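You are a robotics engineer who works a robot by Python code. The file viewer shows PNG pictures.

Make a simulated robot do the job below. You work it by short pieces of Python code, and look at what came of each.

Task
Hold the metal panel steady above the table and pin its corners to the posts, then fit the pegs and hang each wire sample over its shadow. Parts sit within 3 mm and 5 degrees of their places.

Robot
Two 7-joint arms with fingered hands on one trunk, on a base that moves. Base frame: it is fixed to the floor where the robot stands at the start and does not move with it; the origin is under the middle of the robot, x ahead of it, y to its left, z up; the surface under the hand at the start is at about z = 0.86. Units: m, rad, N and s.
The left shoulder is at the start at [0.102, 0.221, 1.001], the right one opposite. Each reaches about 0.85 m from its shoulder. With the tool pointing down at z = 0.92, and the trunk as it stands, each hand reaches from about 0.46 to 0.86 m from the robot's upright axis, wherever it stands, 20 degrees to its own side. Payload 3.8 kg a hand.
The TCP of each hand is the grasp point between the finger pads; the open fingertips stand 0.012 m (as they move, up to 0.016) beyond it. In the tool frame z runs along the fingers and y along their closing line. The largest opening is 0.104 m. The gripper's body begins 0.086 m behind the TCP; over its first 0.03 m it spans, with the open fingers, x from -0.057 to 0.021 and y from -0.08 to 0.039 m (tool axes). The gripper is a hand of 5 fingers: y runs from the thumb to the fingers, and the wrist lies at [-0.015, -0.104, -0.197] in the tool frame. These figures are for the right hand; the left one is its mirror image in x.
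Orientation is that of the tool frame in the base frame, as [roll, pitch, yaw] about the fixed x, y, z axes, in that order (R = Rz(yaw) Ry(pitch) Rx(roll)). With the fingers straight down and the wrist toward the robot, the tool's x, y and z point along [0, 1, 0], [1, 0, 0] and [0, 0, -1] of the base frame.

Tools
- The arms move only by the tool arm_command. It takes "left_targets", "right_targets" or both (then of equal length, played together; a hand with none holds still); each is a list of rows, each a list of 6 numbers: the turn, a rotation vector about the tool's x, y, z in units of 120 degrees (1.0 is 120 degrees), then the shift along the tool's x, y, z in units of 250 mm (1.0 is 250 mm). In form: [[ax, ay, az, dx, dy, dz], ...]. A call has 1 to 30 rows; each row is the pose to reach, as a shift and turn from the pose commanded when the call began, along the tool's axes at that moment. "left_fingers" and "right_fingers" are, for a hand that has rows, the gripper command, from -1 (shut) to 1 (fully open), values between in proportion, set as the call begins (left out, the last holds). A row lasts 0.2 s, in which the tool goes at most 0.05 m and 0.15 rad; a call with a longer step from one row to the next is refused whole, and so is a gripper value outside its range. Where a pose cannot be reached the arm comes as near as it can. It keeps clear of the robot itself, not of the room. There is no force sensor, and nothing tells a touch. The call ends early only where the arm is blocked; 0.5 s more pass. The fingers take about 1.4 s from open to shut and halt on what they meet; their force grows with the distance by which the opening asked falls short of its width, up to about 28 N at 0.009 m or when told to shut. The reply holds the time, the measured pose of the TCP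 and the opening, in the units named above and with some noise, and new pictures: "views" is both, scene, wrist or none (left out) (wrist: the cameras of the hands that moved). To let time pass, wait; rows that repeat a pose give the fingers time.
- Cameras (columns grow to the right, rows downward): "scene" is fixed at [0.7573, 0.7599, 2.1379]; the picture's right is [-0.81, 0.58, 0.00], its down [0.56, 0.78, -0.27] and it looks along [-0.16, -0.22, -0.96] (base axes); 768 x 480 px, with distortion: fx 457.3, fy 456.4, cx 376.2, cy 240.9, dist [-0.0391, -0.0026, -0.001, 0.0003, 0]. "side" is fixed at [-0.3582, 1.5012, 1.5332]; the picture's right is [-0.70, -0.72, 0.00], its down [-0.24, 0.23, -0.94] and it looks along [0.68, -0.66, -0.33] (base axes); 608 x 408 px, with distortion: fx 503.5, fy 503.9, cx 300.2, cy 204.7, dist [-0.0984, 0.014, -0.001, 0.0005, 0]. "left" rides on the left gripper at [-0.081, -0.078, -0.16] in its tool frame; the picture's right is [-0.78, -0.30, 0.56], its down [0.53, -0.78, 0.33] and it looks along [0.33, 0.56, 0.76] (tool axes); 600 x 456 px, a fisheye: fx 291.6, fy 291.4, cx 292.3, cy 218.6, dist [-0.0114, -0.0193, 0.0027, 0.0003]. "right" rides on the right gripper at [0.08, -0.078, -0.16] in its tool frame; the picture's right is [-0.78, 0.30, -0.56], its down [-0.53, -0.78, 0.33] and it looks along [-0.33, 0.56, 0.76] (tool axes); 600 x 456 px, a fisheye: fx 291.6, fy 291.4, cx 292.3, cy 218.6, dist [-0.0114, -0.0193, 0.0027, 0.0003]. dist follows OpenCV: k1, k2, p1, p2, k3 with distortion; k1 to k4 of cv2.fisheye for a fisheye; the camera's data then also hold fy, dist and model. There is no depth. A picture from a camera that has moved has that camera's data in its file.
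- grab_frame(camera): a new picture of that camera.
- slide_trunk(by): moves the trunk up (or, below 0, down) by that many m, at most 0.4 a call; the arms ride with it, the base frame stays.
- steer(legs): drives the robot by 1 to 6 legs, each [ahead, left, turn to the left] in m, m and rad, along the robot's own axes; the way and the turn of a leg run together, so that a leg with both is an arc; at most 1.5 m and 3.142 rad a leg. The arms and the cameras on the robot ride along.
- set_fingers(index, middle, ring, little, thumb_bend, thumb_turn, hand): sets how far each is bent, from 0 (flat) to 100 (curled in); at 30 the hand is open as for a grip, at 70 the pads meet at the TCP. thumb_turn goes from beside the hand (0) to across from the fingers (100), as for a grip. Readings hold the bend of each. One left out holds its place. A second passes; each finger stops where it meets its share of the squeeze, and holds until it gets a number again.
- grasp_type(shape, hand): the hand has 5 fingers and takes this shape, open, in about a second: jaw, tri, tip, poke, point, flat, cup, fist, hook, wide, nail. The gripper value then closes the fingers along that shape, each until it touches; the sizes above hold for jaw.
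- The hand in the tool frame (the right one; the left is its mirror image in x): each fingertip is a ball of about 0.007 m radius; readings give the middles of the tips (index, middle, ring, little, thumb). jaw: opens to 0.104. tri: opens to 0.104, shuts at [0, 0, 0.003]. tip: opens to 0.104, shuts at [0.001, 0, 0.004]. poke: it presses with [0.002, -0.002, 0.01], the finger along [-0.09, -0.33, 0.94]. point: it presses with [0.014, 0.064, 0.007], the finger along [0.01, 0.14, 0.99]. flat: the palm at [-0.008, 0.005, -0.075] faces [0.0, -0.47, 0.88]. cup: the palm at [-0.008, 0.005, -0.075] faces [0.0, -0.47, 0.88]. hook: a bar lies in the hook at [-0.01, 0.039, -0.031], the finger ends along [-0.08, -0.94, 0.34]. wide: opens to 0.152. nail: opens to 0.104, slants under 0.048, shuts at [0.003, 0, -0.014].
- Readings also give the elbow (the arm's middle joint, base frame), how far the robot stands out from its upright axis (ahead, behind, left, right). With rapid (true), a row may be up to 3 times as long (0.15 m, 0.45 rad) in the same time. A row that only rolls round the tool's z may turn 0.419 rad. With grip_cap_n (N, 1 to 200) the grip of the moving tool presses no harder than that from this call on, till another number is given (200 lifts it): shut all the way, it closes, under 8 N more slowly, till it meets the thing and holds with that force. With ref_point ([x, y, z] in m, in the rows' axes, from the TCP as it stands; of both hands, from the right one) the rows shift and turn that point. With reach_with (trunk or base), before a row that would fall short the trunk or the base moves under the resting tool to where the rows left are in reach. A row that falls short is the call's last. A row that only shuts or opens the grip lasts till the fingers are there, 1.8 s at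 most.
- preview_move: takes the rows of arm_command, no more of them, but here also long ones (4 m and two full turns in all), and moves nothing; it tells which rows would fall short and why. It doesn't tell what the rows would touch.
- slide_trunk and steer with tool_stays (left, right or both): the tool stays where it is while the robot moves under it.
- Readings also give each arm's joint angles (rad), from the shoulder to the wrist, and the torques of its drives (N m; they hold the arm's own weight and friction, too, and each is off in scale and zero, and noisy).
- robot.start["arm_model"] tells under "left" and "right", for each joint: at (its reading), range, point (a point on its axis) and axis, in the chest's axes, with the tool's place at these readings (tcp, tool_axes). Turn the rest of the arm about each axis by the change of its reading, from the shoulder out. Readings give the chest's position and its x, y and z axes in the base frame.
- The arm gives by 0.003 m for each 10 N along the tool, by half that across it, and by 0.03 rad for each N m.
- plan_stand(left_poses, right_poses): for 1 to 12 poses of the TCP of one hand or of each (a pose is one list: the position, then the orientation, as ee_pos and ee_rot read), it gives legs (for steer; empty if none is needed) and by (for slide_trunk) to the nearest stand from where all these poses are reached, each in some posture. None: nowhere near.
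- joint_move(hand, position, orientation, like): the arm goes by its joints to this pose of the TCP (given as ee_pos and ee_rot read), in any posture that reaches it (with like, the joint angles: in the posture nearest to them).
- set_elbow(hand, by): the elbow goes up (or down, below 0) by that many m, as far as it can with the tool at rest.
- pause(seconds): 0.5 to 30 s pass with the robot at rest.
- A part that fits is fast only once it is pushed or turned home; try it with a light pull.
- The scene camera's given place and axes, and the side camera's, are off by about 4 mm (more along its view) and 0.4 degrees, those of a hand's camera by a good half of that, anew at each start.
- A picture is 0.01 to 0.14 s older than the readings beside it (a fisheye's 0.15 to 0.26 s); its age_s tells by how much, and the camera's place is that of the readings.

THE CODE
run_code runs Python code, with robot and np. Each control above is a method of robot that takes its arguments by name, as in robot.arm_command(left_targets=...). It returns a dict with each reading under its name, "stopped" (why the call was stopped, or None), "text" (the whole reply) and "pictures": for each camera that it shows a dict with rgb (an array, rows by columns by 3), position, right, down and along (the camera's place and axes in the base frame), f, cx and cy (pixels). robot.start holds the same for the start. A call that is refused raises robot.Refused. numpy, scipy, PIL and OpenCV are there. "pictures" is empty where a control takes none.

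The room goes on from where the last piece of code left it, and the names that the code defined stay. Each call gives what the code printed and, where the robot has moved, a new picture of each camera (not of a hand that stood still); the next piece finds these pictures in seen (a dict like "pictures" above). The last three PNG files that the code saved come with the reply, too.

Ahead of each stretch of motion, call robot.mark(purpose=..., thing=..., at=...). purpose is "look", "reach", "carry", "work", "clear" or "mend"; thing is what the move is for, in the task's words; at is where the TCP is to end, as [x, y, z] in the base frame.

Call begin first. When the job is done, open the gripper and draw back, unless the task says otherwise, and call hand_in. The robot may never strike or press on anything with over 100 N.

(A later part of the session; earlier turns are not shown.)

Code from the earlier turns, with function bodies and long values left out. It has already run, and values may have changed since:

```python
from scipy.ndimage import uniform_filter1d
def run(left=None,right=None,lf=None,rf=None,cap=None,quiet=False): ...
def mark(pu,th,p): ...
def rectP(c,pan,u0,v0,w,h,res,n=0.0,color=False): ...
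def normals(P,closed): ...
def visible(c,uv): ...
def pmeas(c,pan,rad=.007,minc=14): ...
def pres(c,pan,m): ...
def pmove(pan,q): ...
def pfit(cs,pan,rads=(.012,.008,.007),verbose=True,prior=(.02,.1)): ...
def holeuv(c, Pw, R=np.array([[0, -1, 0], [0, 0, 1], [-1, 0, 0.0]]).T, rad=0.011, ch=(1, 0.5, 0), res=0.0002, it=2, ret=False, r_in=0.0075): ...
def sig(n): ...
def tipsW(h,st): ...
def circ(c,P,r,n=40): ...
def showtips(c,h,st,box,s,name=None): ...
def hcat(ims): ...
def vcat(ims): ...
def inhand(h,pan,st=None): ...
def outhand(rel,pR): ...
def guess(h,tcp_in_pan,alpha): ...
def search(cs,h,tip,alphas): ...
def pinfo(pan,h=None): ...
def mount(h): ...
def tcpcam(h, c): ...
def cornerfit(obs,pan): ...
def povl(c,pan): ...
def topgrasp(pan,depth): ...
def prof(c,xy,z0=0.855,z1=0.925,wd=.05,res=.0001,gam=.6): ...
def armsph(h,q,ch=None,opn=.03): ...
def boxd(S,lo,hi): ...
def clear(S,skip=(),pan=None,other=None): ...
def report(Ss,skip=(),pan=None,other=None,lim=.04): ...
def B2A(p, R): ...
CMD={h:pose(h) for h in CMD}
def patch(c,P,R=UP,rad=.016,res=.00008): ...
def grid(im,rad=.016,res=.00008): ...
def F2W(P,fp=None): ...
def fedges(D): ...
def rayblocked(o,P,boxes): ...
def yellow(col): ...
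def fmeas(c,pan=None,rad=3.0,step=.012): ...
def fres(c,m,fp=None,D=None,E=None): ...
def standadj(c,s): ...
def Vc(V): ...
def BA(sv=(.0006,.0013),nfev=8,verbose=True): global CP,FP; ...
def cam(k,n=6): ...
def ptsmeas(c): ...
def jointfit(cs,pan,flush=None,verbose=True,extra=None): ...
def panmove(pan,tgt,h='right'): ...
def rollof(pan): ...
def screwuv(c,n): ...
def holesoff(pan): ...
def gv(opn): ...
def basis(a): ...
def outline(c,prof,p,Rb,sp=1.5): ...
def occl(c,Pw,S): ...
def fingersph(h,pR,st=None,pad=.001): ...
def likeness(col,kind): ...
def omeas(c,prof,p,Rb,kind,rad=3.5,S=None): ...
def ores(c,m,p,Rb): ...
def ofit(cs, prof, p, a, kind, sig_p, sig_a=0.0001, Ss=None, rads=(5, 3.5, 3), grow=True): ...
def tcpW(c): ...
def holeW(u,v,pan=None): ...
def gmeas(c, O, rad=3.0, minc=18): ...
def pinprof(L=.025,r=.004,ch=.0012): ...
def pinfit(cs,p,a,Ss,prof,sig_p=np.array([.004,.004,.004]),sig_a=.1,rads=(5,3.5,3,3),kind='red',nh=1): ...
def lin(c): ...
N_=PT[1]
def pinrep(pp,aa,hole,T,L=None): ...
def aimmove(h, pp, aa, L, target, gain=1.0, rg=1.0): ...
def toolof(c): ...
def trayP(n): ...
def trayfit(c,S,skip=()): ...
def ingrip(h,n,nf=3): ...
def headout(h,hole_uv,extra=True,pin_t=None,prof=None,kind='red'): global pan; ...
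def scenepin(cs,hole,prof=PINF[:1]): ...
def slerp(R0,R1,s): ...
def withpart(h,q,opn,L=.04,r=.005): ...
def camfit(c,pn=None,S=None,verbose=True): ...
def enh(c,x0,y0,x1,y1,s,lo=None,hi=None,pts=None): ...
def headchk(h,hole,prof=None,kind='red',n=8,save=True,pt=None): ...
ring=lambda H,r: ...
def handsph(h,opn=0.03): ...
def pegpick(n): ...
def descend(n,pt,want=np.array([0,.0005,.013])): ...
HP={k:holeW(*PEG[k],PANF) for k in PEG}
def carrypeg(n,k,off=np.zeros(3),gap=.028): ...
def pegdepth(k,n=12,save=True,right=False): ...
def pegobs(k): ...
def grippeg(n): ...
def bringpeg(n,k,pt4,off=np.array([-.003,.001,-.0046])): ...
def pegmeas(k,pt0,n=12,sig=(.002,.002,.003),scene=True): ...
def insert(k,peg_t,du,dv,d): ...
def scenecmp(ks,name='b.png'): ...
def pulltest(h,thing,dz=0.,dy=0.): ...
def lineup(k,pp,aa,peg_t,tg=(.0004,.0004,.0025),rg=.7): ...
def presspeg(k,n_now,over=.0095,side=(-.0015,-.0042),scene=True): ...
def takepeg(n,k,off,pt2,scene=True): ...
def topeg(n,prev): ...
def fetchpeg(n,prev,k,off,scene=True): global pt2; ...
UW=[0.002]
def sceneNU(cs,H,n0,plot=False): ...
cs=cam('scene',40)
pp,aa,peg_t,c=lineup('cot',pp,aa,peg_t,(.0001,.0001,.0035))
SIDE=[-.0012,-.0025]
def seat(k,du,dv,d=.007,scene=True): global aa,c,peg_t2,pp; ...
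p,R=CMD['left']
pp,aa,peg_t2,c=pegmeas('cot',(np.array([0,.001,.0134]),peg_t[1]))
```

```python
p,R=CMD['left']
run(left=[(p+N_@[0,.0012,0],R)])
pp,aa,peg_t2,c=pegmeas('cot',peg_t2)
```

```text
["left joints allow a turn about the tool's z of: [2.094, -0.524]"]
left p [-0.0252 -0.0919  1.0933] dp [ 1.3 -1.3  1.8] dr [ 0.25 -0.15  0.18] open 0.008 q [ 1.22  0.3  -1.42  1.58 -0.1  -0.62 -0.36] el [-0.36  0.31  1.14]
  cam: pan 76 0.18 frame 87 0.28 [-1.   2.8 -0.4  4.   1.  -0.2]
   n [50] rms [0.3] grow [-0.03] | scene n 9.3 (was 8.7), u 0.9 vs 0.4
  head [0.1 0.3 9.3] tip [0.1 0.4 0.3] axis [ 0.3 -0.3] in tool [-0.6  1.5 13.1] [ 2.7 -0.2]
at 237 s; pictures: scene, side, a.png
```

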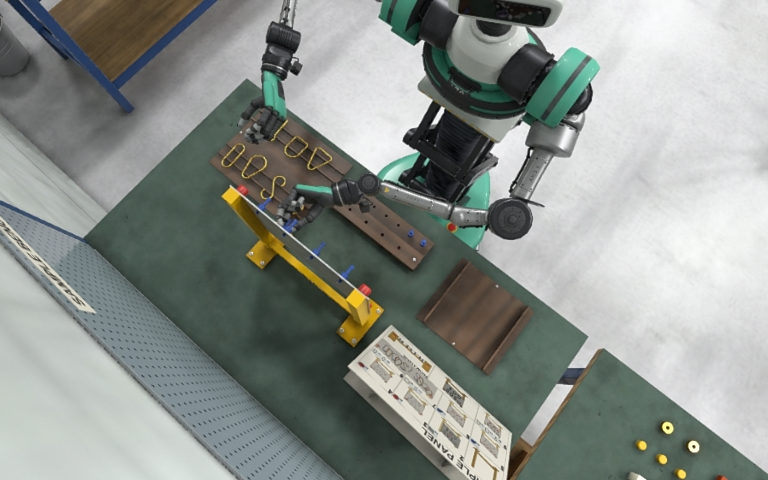

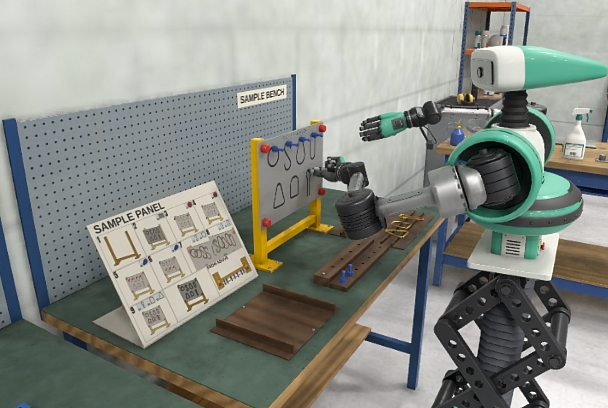

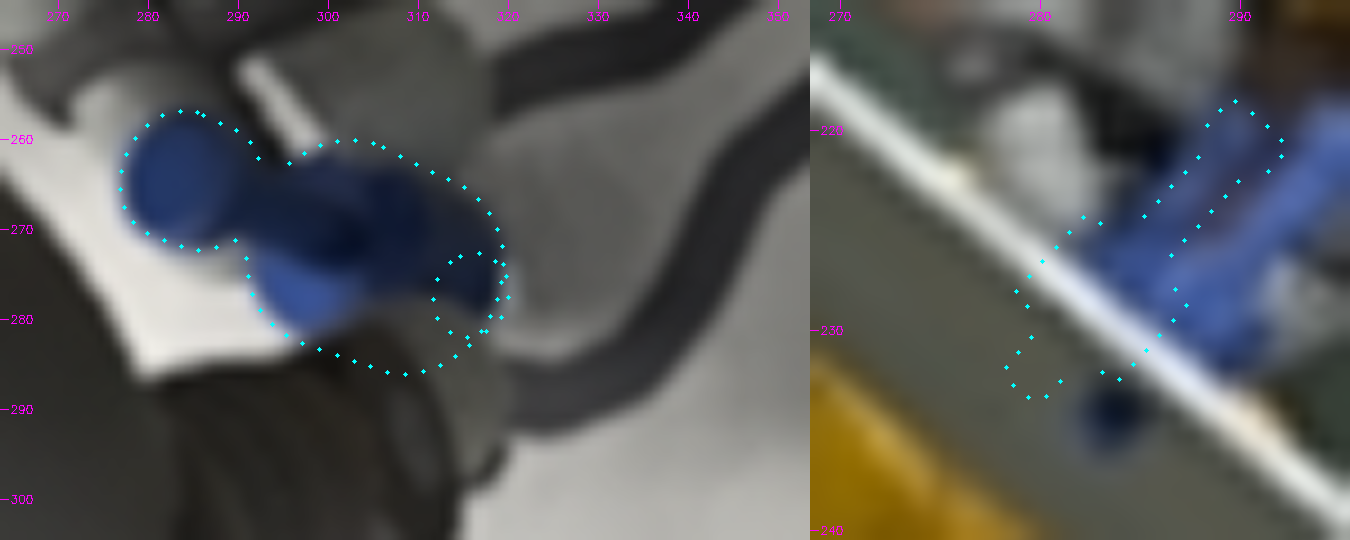

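```python
peg_t=peg_t2
print(seat('cot',0,0,.007)); scenecmp(['ring','cot'])
```

```text
["left joints allow a turn about the tool's z of: [2.094, -0.524]"]
left p [-0.0225 -0.0916  1.0933] dp [-3.  -1.   1.8] dr [ 0.25 -0.15  0.06] open 0.0079 q [ 1.23  0.3  -1.42  1.56 -0.1  -0.6  -0.36] el [-0.36  0.31  1.14]
  cam: pan 74 0.20 frame 86 0.27 [-1.6  2.4 -1.2  2.8  2.5  1.1]
   n [48] rms [0.4] grow [0.01] | scene n 5.0 (was 5.9), u 0.7 vs 2.1
  head [1.1 1.  5. ] tip [ 1.   0.8 -4. ] axis [0.9 1.3] in tool [-0.2  2.1 14. ] [ 1.1 -0.5]
["left joints allow a turn about the tool's z of: [2.094, -0.524]"]
left p [-0.015  -0.0907  1.0932] dp [-7.  -1.3  4.2] dr [ 0.28 -0.29 -0.29] open 0.0067 q [ 1.23  0.29 -1.41  1.52 -0.1  -0.57 -0.36] el [-0.36  0.31  1.14]
  cam: pan 75 0.20 frame 86 0.29 [-3.   2.4 -0.1  2.   2.4 -0.7]
   n [45] rms [0.27] grow [0.11] | scene n -0.3 (was -0.2), u -0.3 vs 2.8
  head [ 1.1  0.8 -0.3] tip [ 0.7  0.7 -9.3] axis [2.9 0.5] in tool [-0.3  3.  13.2] [ 1.1 -2.8]
["left joints allow a turn about the tool's z of: [2.094, -0.524]"]
left p [-0.0187 -0.0904  1.0926] dp [2.3 0.3 0.4] dr [ 0.36 -0.1   0.24] open 0.006 q [ 1.22  0.3  -1.41  1.55 -0.1  -0.6  -0.37] el [-0.36  0.31  1.14]
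  cam: pan 77 0.19 frame 88 0.37 [-1.5  2.9  0.4  3.7  2.5  0.6]
   n [50] rms [0.35] grow [-0.09] | scene n -0.3 (was 1.2), u -0.9 vs 0.7
  head [ 0.6  0.5 -0.3] tip [ 0.8  0.3 -9.3] axis [-0.8  1.3] in tool [-0.2  3.1 14.8] [1.3 1.3]
True
at 240 s; pictures: scene, left, side, a.png, b.png
```

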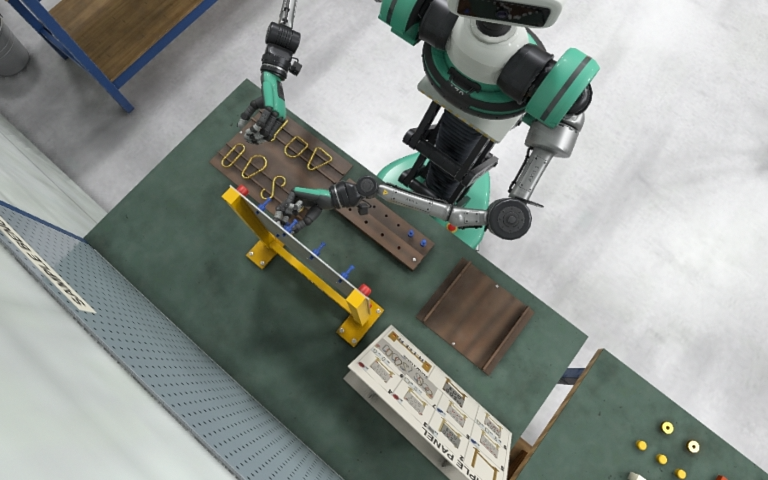

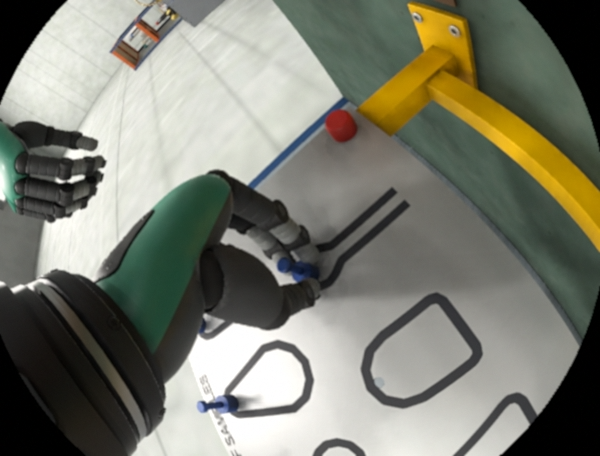

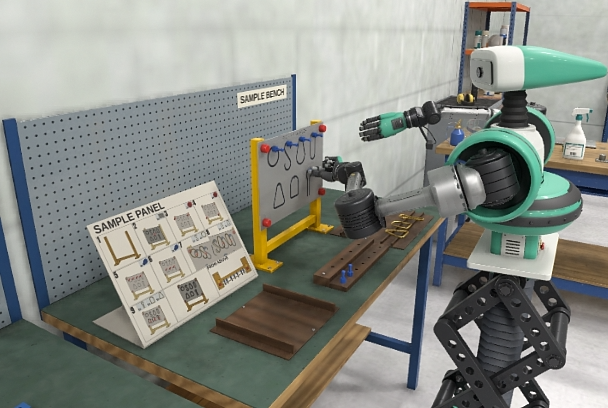

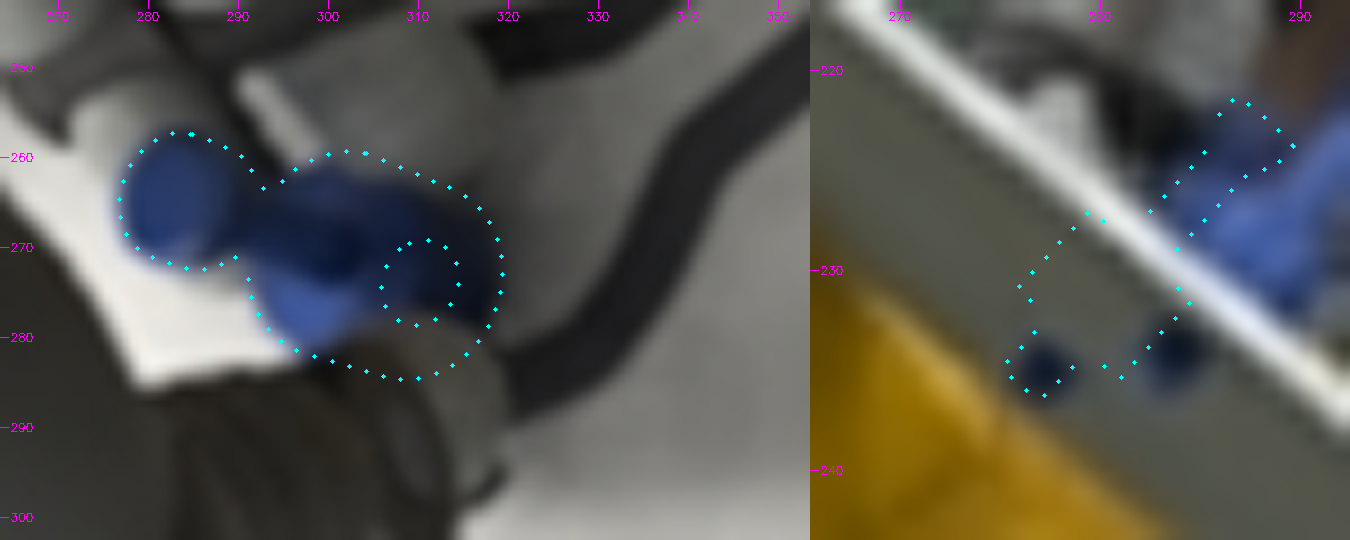

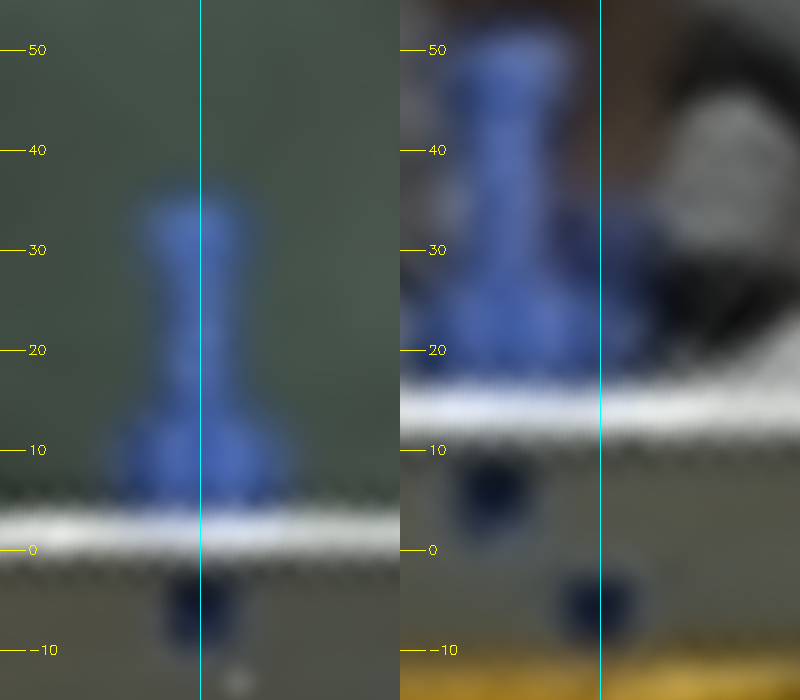

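```python
UW[0]=0
pp,aa,peg_t,c=fetchpeg('blue5','cot','D',np.array([0,.0005,-.004]))
scenecmp(['cot','D'])
```

```text
17 rows, margin 0.34 err 0.0000
clear: {'peg_cotk': (9, 0), 'peg_cot': (9, 0), 'blue5k': (14, 16), 'panel': (16, 0), 'blue6k': (21, 16)}
["left joints allow a turn about the tool's z of: [2.094, -0.524]"]
  cam: pan 74 0.20 frame 86 0.29 [-1.6  2.3  1.   1.2  2.4 -0.6]
   left n [76] rms [0.34] grow [-0.16] [-0.1  0.2  0.6]
   scene n [10] rms [0.55] grow [-0.22] [0.4 0.2 1.9]
["left joints allow a turn about the tool's z of: [2.967, -2.793]"]
left p [-0.2619  0.1224  0.9299] dp [ 0.1 -1.4 -0.7] dr [ 0.24 -0.22  0.04] open 0.0275 q [ 0.96  1.05 -1.2   2.11  1.35 -0.92 -0.29] el [-0.48  0.49  1.15]
n [60] rms [0.32] grow [0.13] cam corr [-1.  -0.2 -0.2  0.  -0.   0. ] in tool [ 1.9  1.6 58.5] at [-0.2567  0.1223  0.8748]
["left joints allow a turn about the tool's z of: [2.967, -1.92]"]
left p [-0.2583  0.1246  0.8899] dp [2.5 0.1 2.8] dr [ 0.13 -0.26  0.04] open 0.0275 q [ 0.9   1.02 -1.24  2.04  1.3  -0.84 -0.34] el [-0.49  0.48  1.13]
n [78] rms [0.45] grow [0.22] cam corr [-0.9 -2.2  0.6  0.5 -0.3  0.1] in tool [-0.2  1.6 15.8] at [-0.2568  0.1219  0.8748]
["left joints allow a turn about the tool's z of: [2.967, -1.92]"]
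[[-0.0084, 0.0103, 0.0041], [0.0093, 0.0097, 0.004], [0.0001, -0.0127, 0.002]] 0.0105
n [48] rms [0.51] grow [0.41] cam corr [-1.4 -3.2  0.   0.   0.   0.3] in tool [ 0.3 -0.3 16.3] at [-0.257   0.1234  0.8748]
18 rows, margin 0.29 err 0.0000
clear: {'panel': (6, 14), 'trayR': (34, 0), 'blue6k': (35, 0), 'trayB': (39, 0)}
["left joints allow a turn about the tool's z of: [3.665, -0.873]"]
left p [-0.0321 -0.0019  1.0912] dp [ 1.5 -1.   1.6] dr [0.24 0.1  0.13] open 0.009 q [ 1.1   0.58 -1.3   1.78 -0.11 -0.52 -0.44] el [-0.4   0.38  1.12]
  cam: pan 90 0.18 frame 121 0.41 [-1.7  2.5 -0.5  1.4  4.5  0.8]
   n [44] rms [0.49] grow [0.13] | scene n 14.8 (was 15.5), u -1.8 vs -0.6
  head [-0.4  0.9 14.8] tip [-0.4  1.4  5.8] axis [-0.1 -2.9] in tool [-0.2  0.5 14.8] [ 3.4 -0. ]
at 252 s; pictures: scene, left, side, a.png, b.png
```

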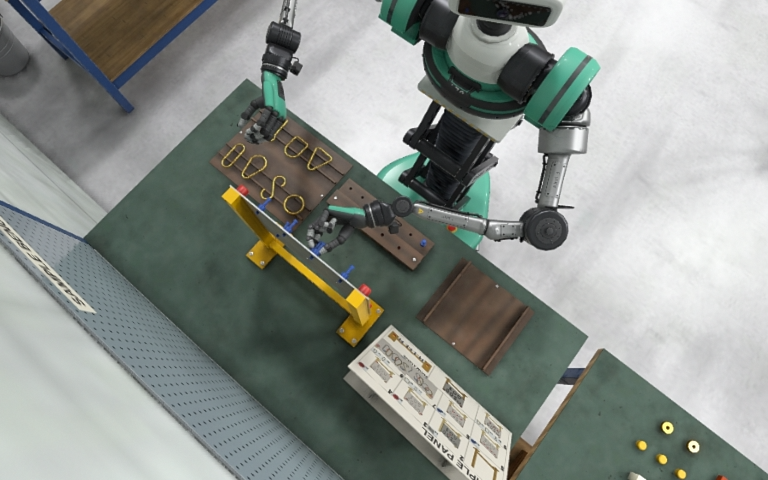

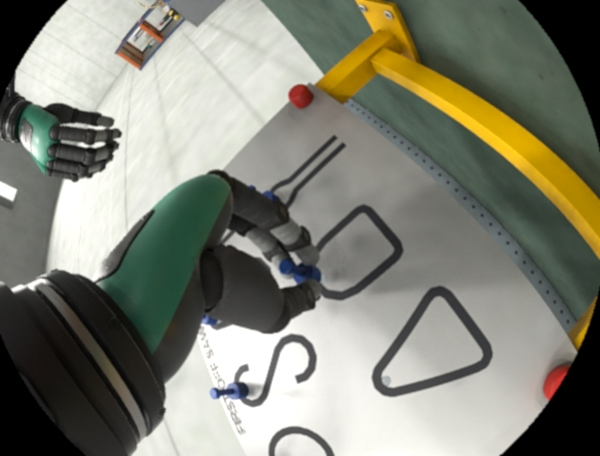

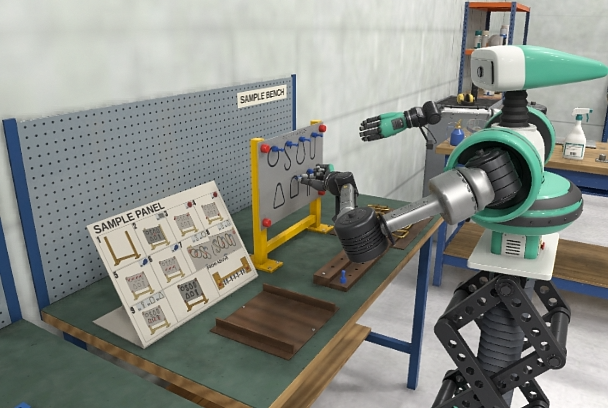

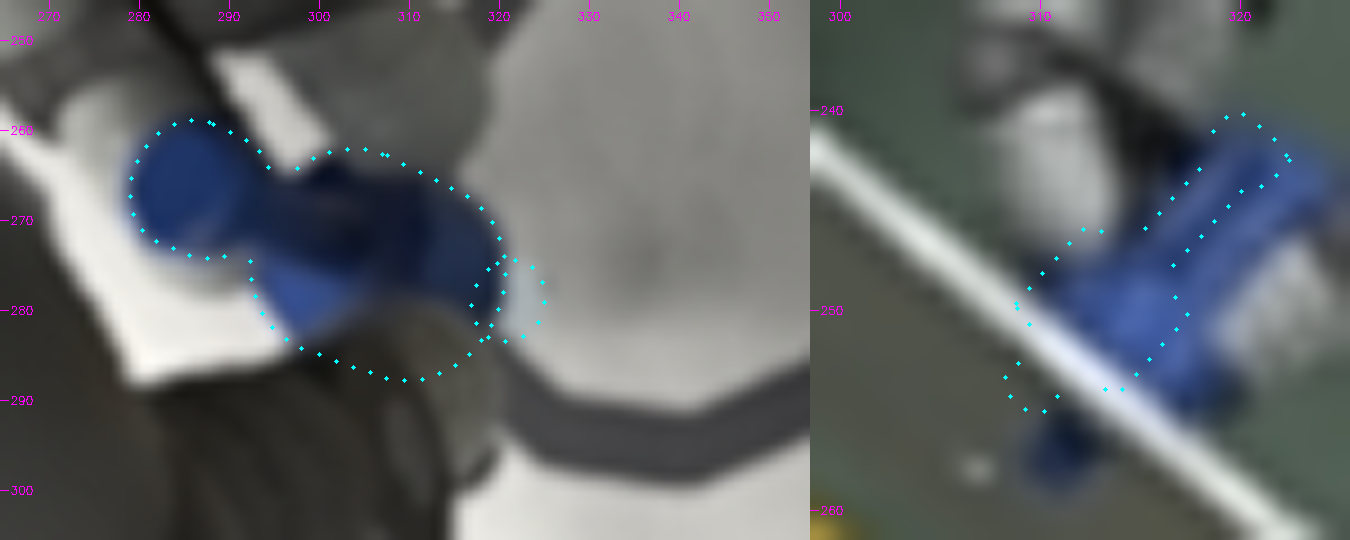

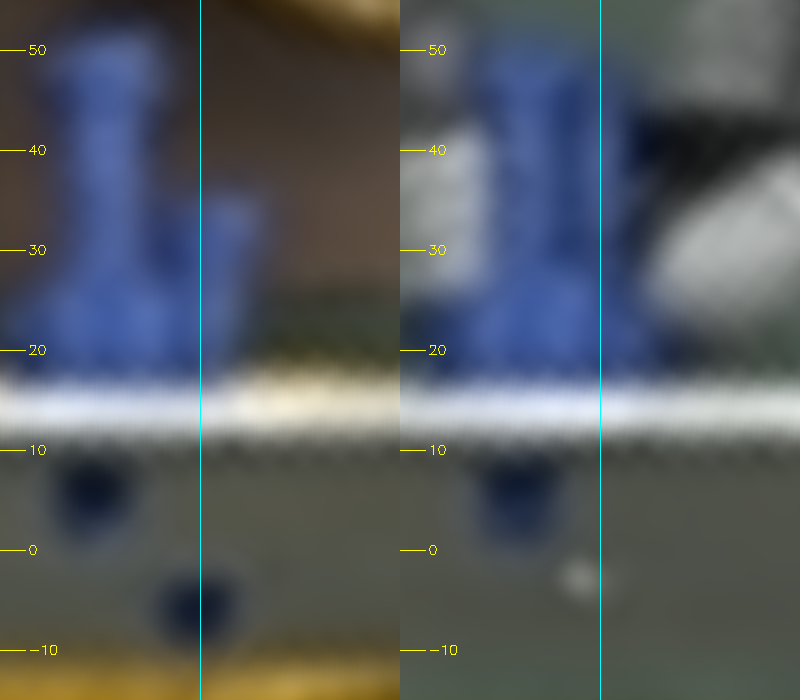

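```python
UW[0]=.003
pp,aa,peg_t,c=pegmeas('D',(np.array([-.0003,.0003,.0142]),peg_t[1]),scene=False)
pp,aa,peg_t2,c=lineup('D',pp,aa,peg_t,(.0003,.0003,.002))
pp,aa,peg_t,c=pegmeas('D',peg_t,scene=False)
```

```text
cam: pan 90 0.18 frame 120 0.43 [-1.7  2.5 -0.5  1.4  4.5  0.8]
  head [-0.6  0.6 15.3] tip [-0.6  1.   6.3] axis [-0.1 -2.5] in tool [-0.5  0.4 14.3] [3. 0.]
["left joints allow a turn about the tool's z of: [3.665, -0.873]"]
left p [-0.0287 -0.0016  1.0912] dp [0.8 0.2 1.5] dr [-0.04 -0.07  0.07] open 0.0085 q [ 1.12  0.57 -1.32  1.76 -0.06 -0.51 -0.45] el [-0.39  0.38  1.13]
  cam: pan 87 0.19 frame 114 0.24 [-2.8  1.6  0.3 -1.   3.7  1.5]
   n [50] rms [0.5] grow [-0.01] | scene n 11.2 (was 11.6), u 0.4 vs 0.2
  head [-0.6 -0.5 11.2] tip [-1.  -0.6  2.2] axis [2.1 0.6] in tool [-0.9  0.1 14.8] [ 1.  -1.8]
  cam: pan 88 0.19 frame 114 0.24 [-2.8  1.6  0.3 -1.1  3.6  1.5]
  head [-0.8 -0.7 11.6] tip [-1.1 -0.8  2.6] axis [2.2 0.6] in tool [-1.  -0.1 14.5] [ 1.  -1.8]
at 253 s; pictures: scene, left, side, a.png
```

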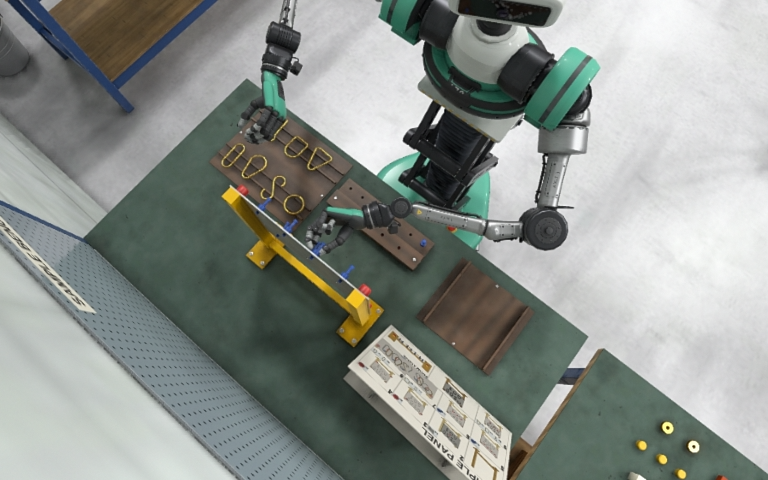

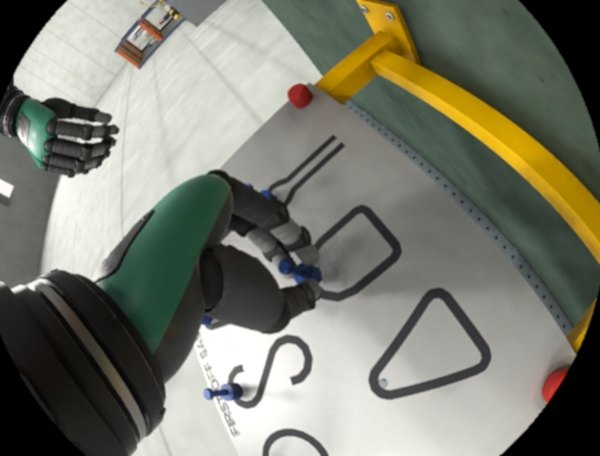

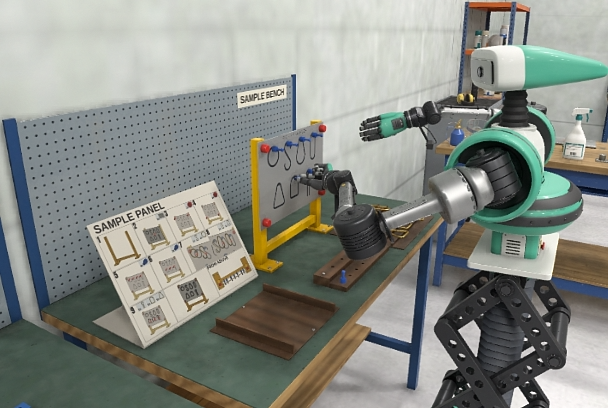

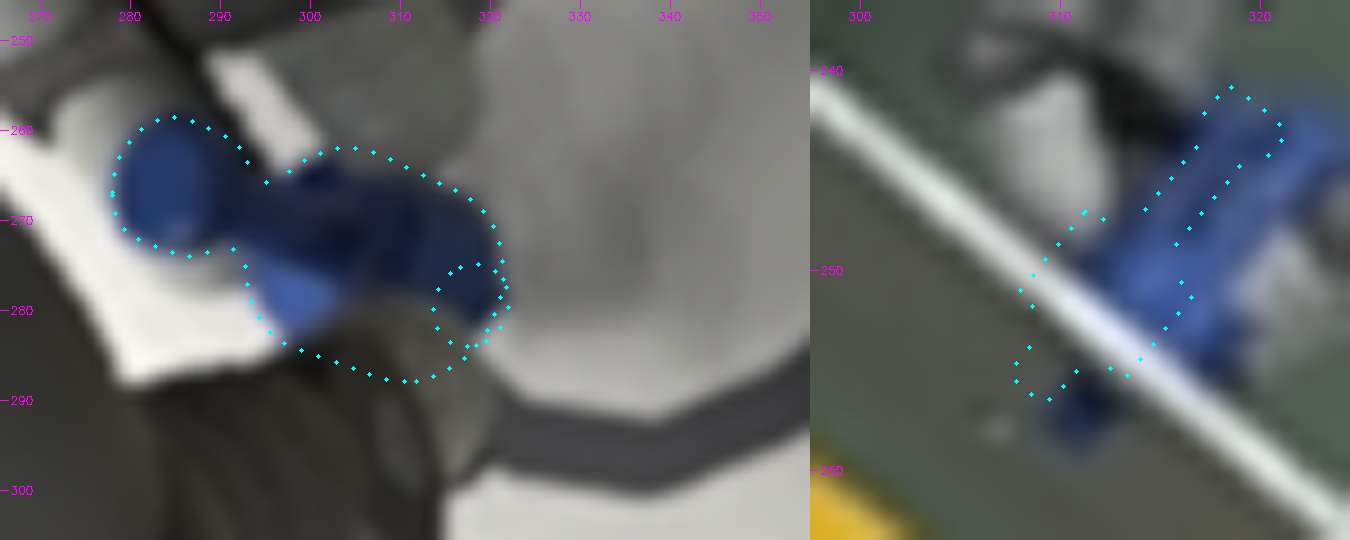

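```python
print(seat('D',.0009,.0006,.0085)); scenecmp(['cot','D'])
```

```text
["left joints allow a turn about the tool's z of: [3.665, -0.873]"]
left p [-0.0224 -0.0035  1.0923] dp [-1.4 -0.8  2. ] dr [-0.15 -0.07  0.02] open 0.0085 q [ 1.13  0.56 -1.32  1.74 -0.05 -0.5  -0.45] el [-0.39  0.38  1.13]
  cam: pan 86 0.19 frame 121 0.39 [-3.8  0.5 -0.3  0.9  5.6 -1.2]
   n [47] rms [0.44] grow [0.11] | scene n 8.1 (was 7.7), u 1.0 vs 1.4
  head [0.2 0.4 8.1] tip [-0.3  0.8 -0.8] axis [ 3.2 -2.5] in tool [-0.2 -0.5 14.1] [ 3.9 -3.5]
False
at 254 s; pictures: scene, left, side, a.png, b.png
```

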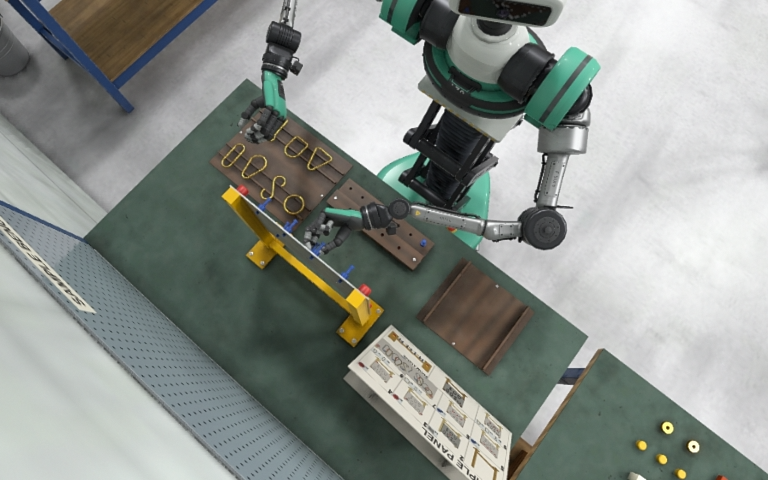

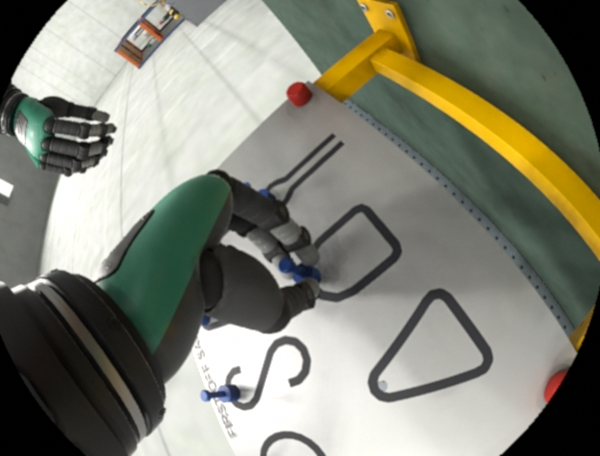

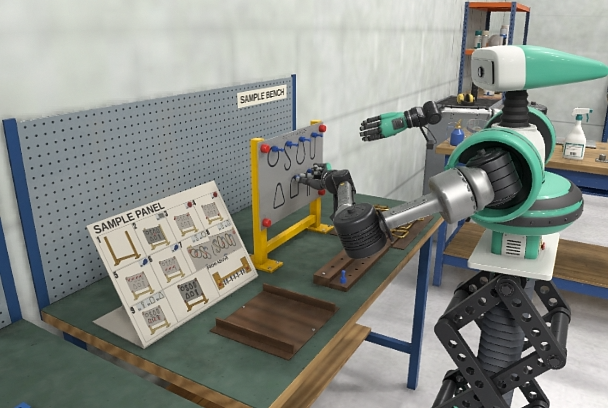

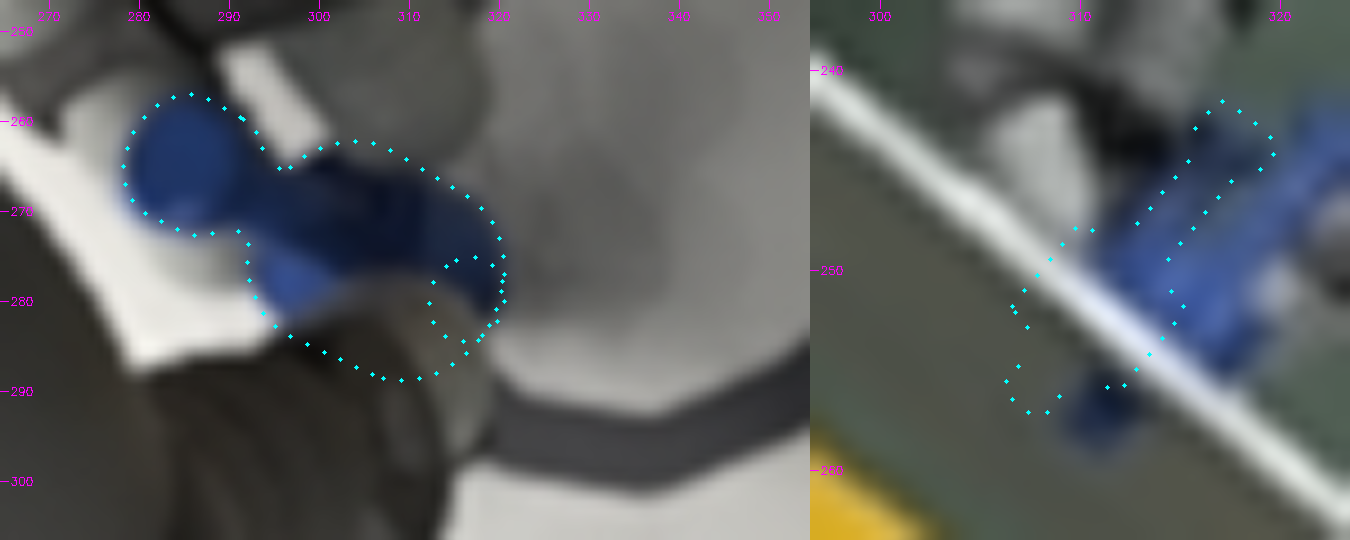

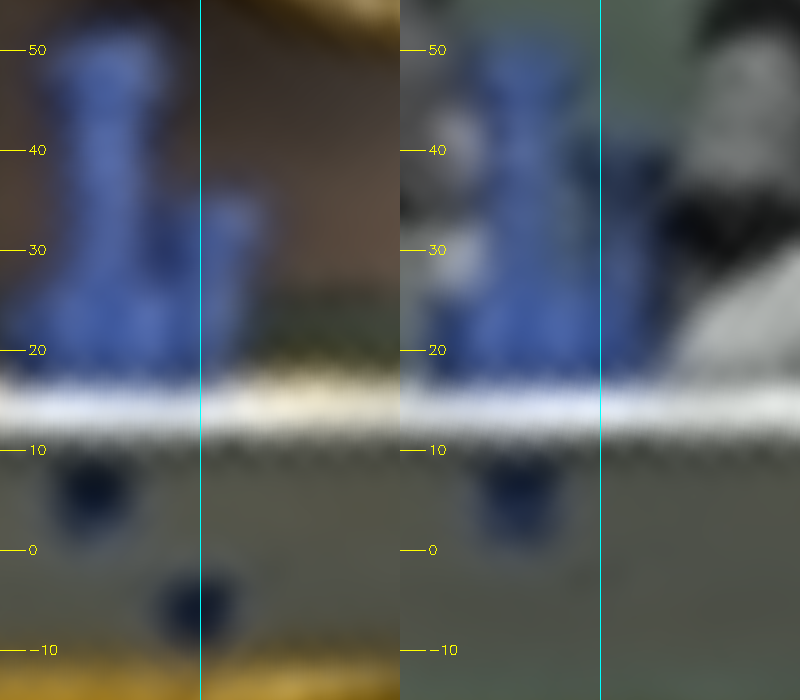

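```python
p,R=CMD['left']
run(left=[(p+N_@[-.0009,.0003,-.001],R),(p+N_@[-.001,.0002,-.003],R)])
pp,aa,peg_t2,c=pegmeas('D',peg_t); scenecmp(['cot','D'])
```

```text
["left joints allow a turn about the tool's z of: [3.665, -1.047]"]
left p [-0.0229 -0.0025  1.0914] dp [-4.9 -0.8  0.9] dr [-0.15 -0.12  0.01] open 0.0086 q [ 1.13  0.56 -1.32  1.73 -0.05 -0.49 -0.46] el [-0.39  0.38  1.13]
  cam: pan 87 0.19 frame 117 0.28 [-3.4  1.9 -1.3  1.8  5.2  0.5]
   n [44] rms [0.47] grow [0.07] | scene n 5.5 (was 5.2), u 1.1 vs 1.7
  head [0.5 0.8 5.5] tip [ 0.1  1.1 -3.5] axis [ 2.7 -2.2] in tool [ 0.1 -0.  14.3] [ 3.8 -3.1]
at 255 s; pictures: scene, side, a.png, b.png
```

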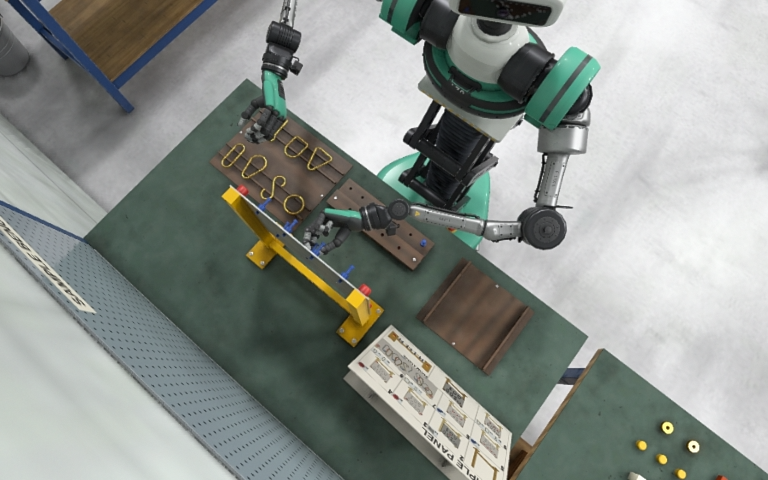

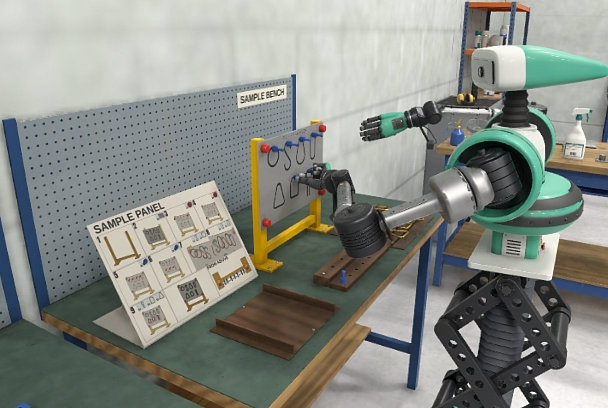

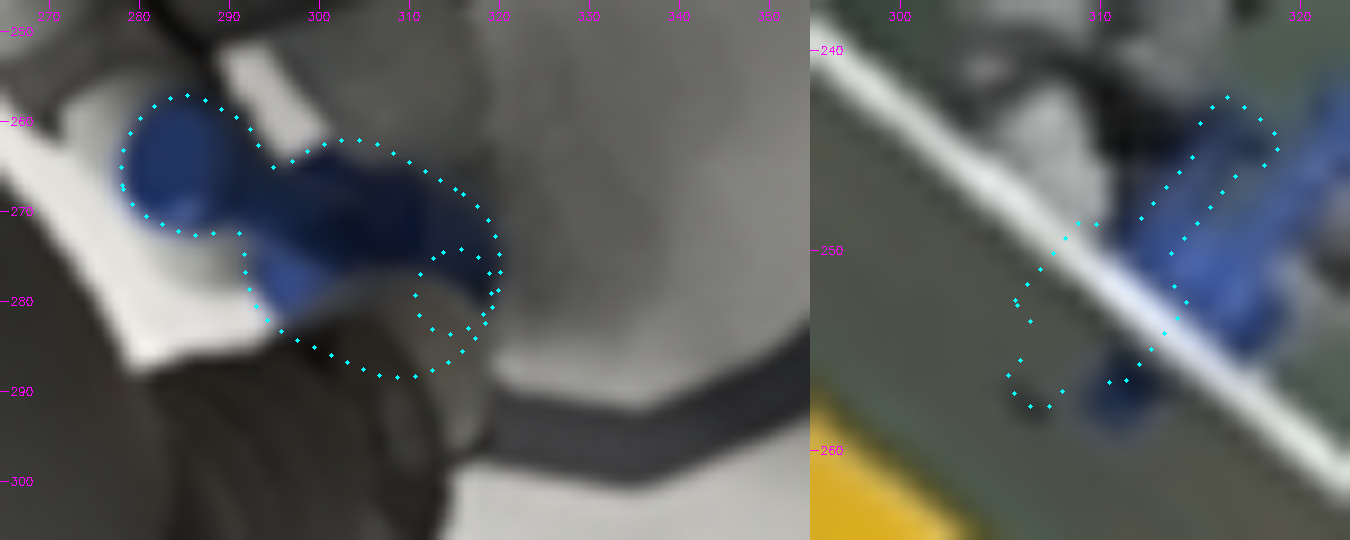

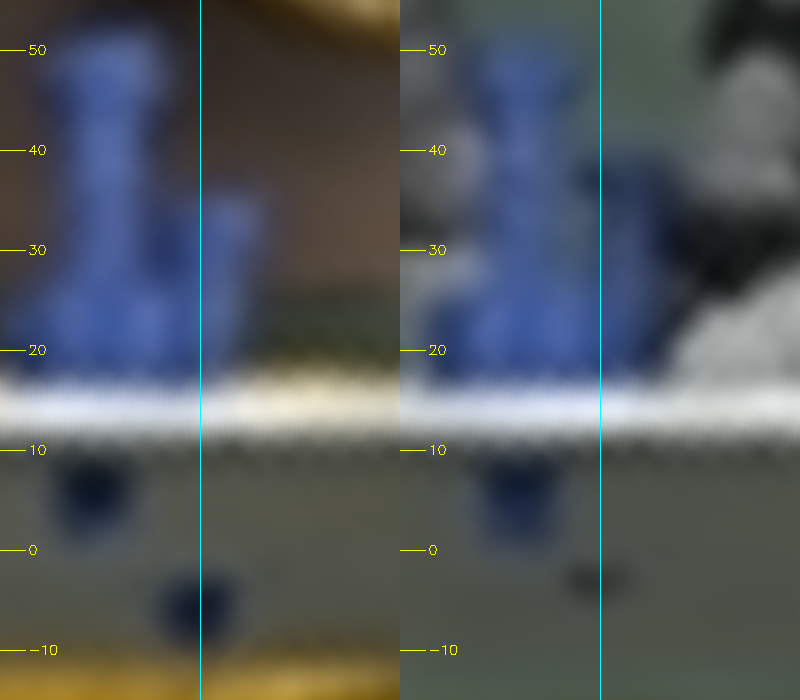

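```python
pp,aa,peg_t2,c=presspeg('D',.0055,side=(-.0012,-.0028))
if N_[:,2]@(pp-HP['D'])<.0015:
    pulltest('left','peg',.0025,-.001); pp,aa,peg_t2,c=pegmeas('D',peg_t2)
scenecmp(['cot','D'])
```

```text
["left joints allow a turn about the tool's z of: [3.665, -1.047]"]
left p [-0.0195 -0.0043  1.0937] dp [-12.5  -3.7   6. ] dr [-0.32 -0.47 -0.59] open 0.0077 q [ 1.14  0.55 -1.32  1.7  -0.05 -0.46 -0.46] el [-0.39  0.38  1.13]
  cam: pan 85 0.20 frame 115 0.41 [-1.8  1.4  0.8 -0.9  6.1 -0.6]
   n [43] rms [0.56] grow [0.] | scene n 3.1 (was 2.0), u 1.5 vs 4.2
  head [1.3 1.1 3.1] tip [ 0.5  0.8 -5.8] axis [5.3 2.1] in tool [-1.  -0.4 13.4] [-1.2 -5.3]
at 256 s; pictures: scene, right, side, a.png, b.png
```

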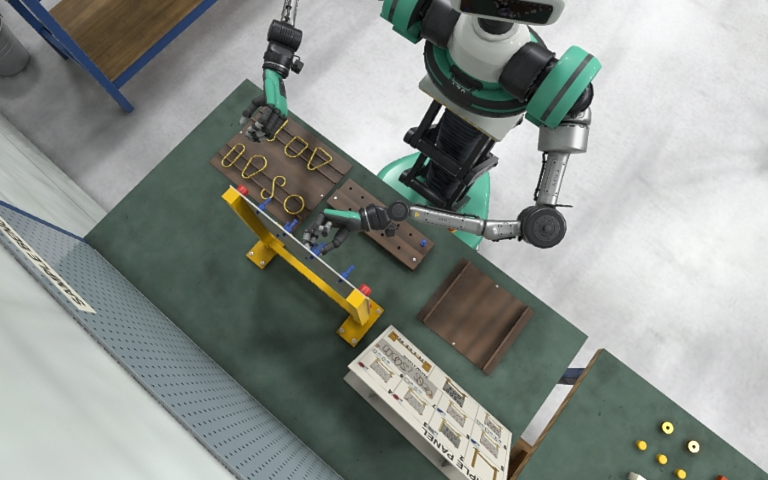

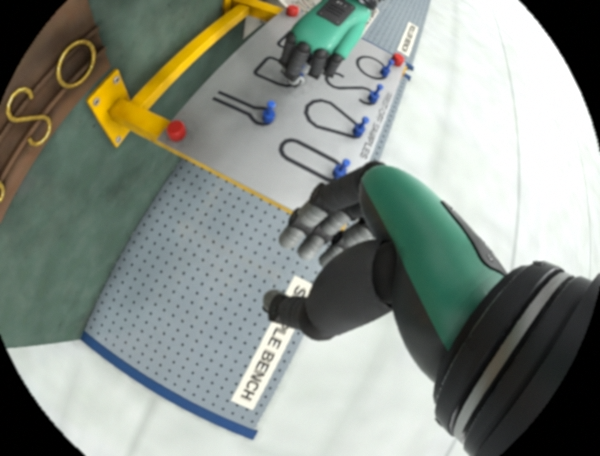

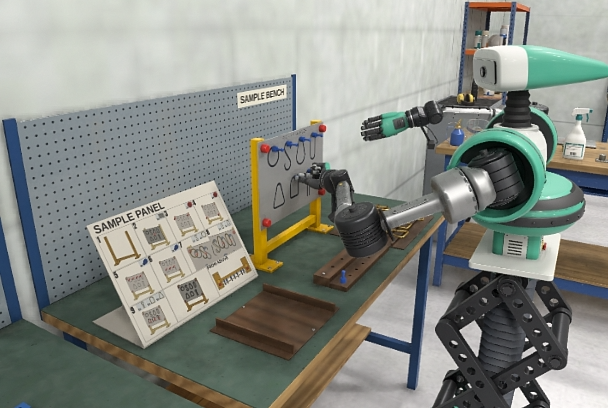

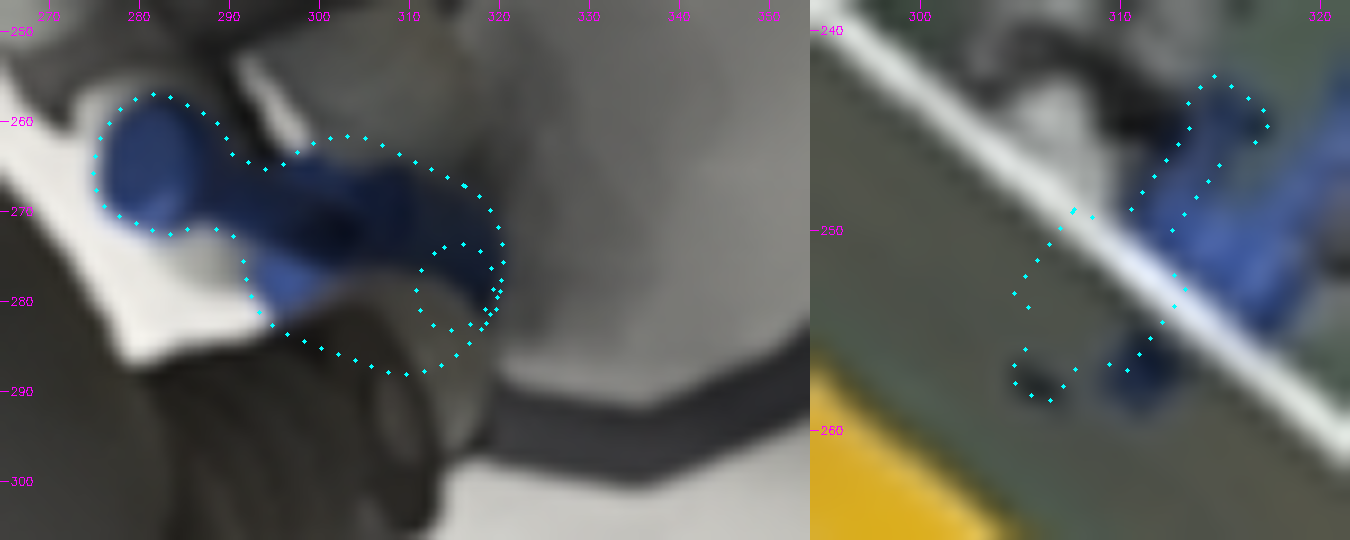

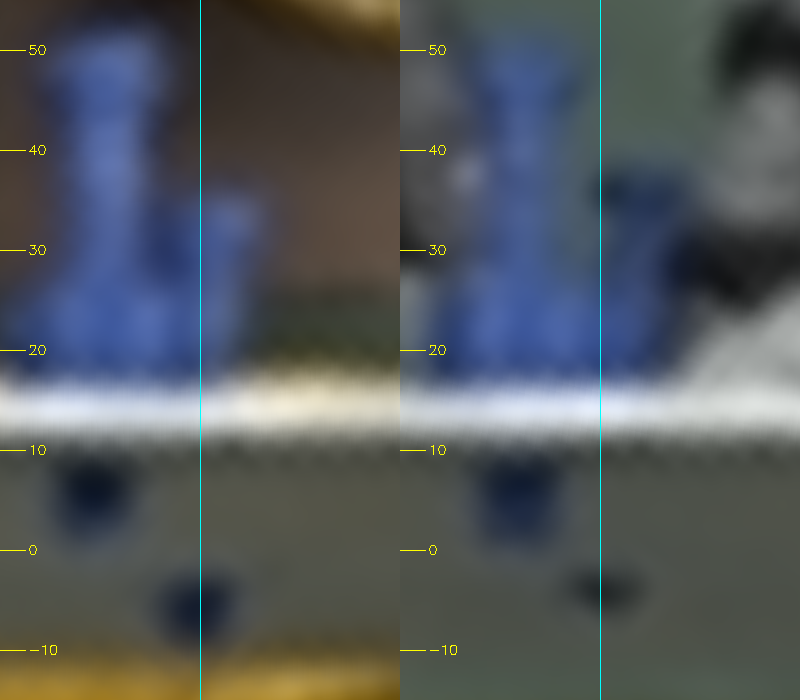

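```python
p,R=CMD['left']
run(left=[(p+N_@[-.002,-.001,.0005],R),(p+N_@[-.0035,-.0018,0],R)])
pp,aa,peg_t2,c=pegmeas('D',peg_t2); scenecmp(['cot','D'])
```

```text
["left joints allow a turn about the tool's z of: [3.665, -1.047]"]
left p [-0.0159 -0.0034  1.0928] dp [-8.9 -6.3  6.9] dr [-0.32 -0.51 -0.76] open 0.0076 q [ 1.14  0.55 -1.32  1.69 -0.05 -0.45 -0.46] el [-0.39  0.38  1.13]
  cam: pan 82 0.19 frame 106 0.23 [-2.8  1.8  1.1 -0.3  6.3 -1. ]
   n [45] rms [0.38] grow [0.07] | scene n -0.3 (was -0.8), u 0.7 vs 3.0
  head [ 1.   0.5 -0.3] tip [ 0.3  0.7 -9.2] axis [ 4.5 -0.8] in tool [-0.8 -0.1 12.9] [ 1.6 -5. ]
at 257 s; pictures: scene, left, side, a.png, b.png
```

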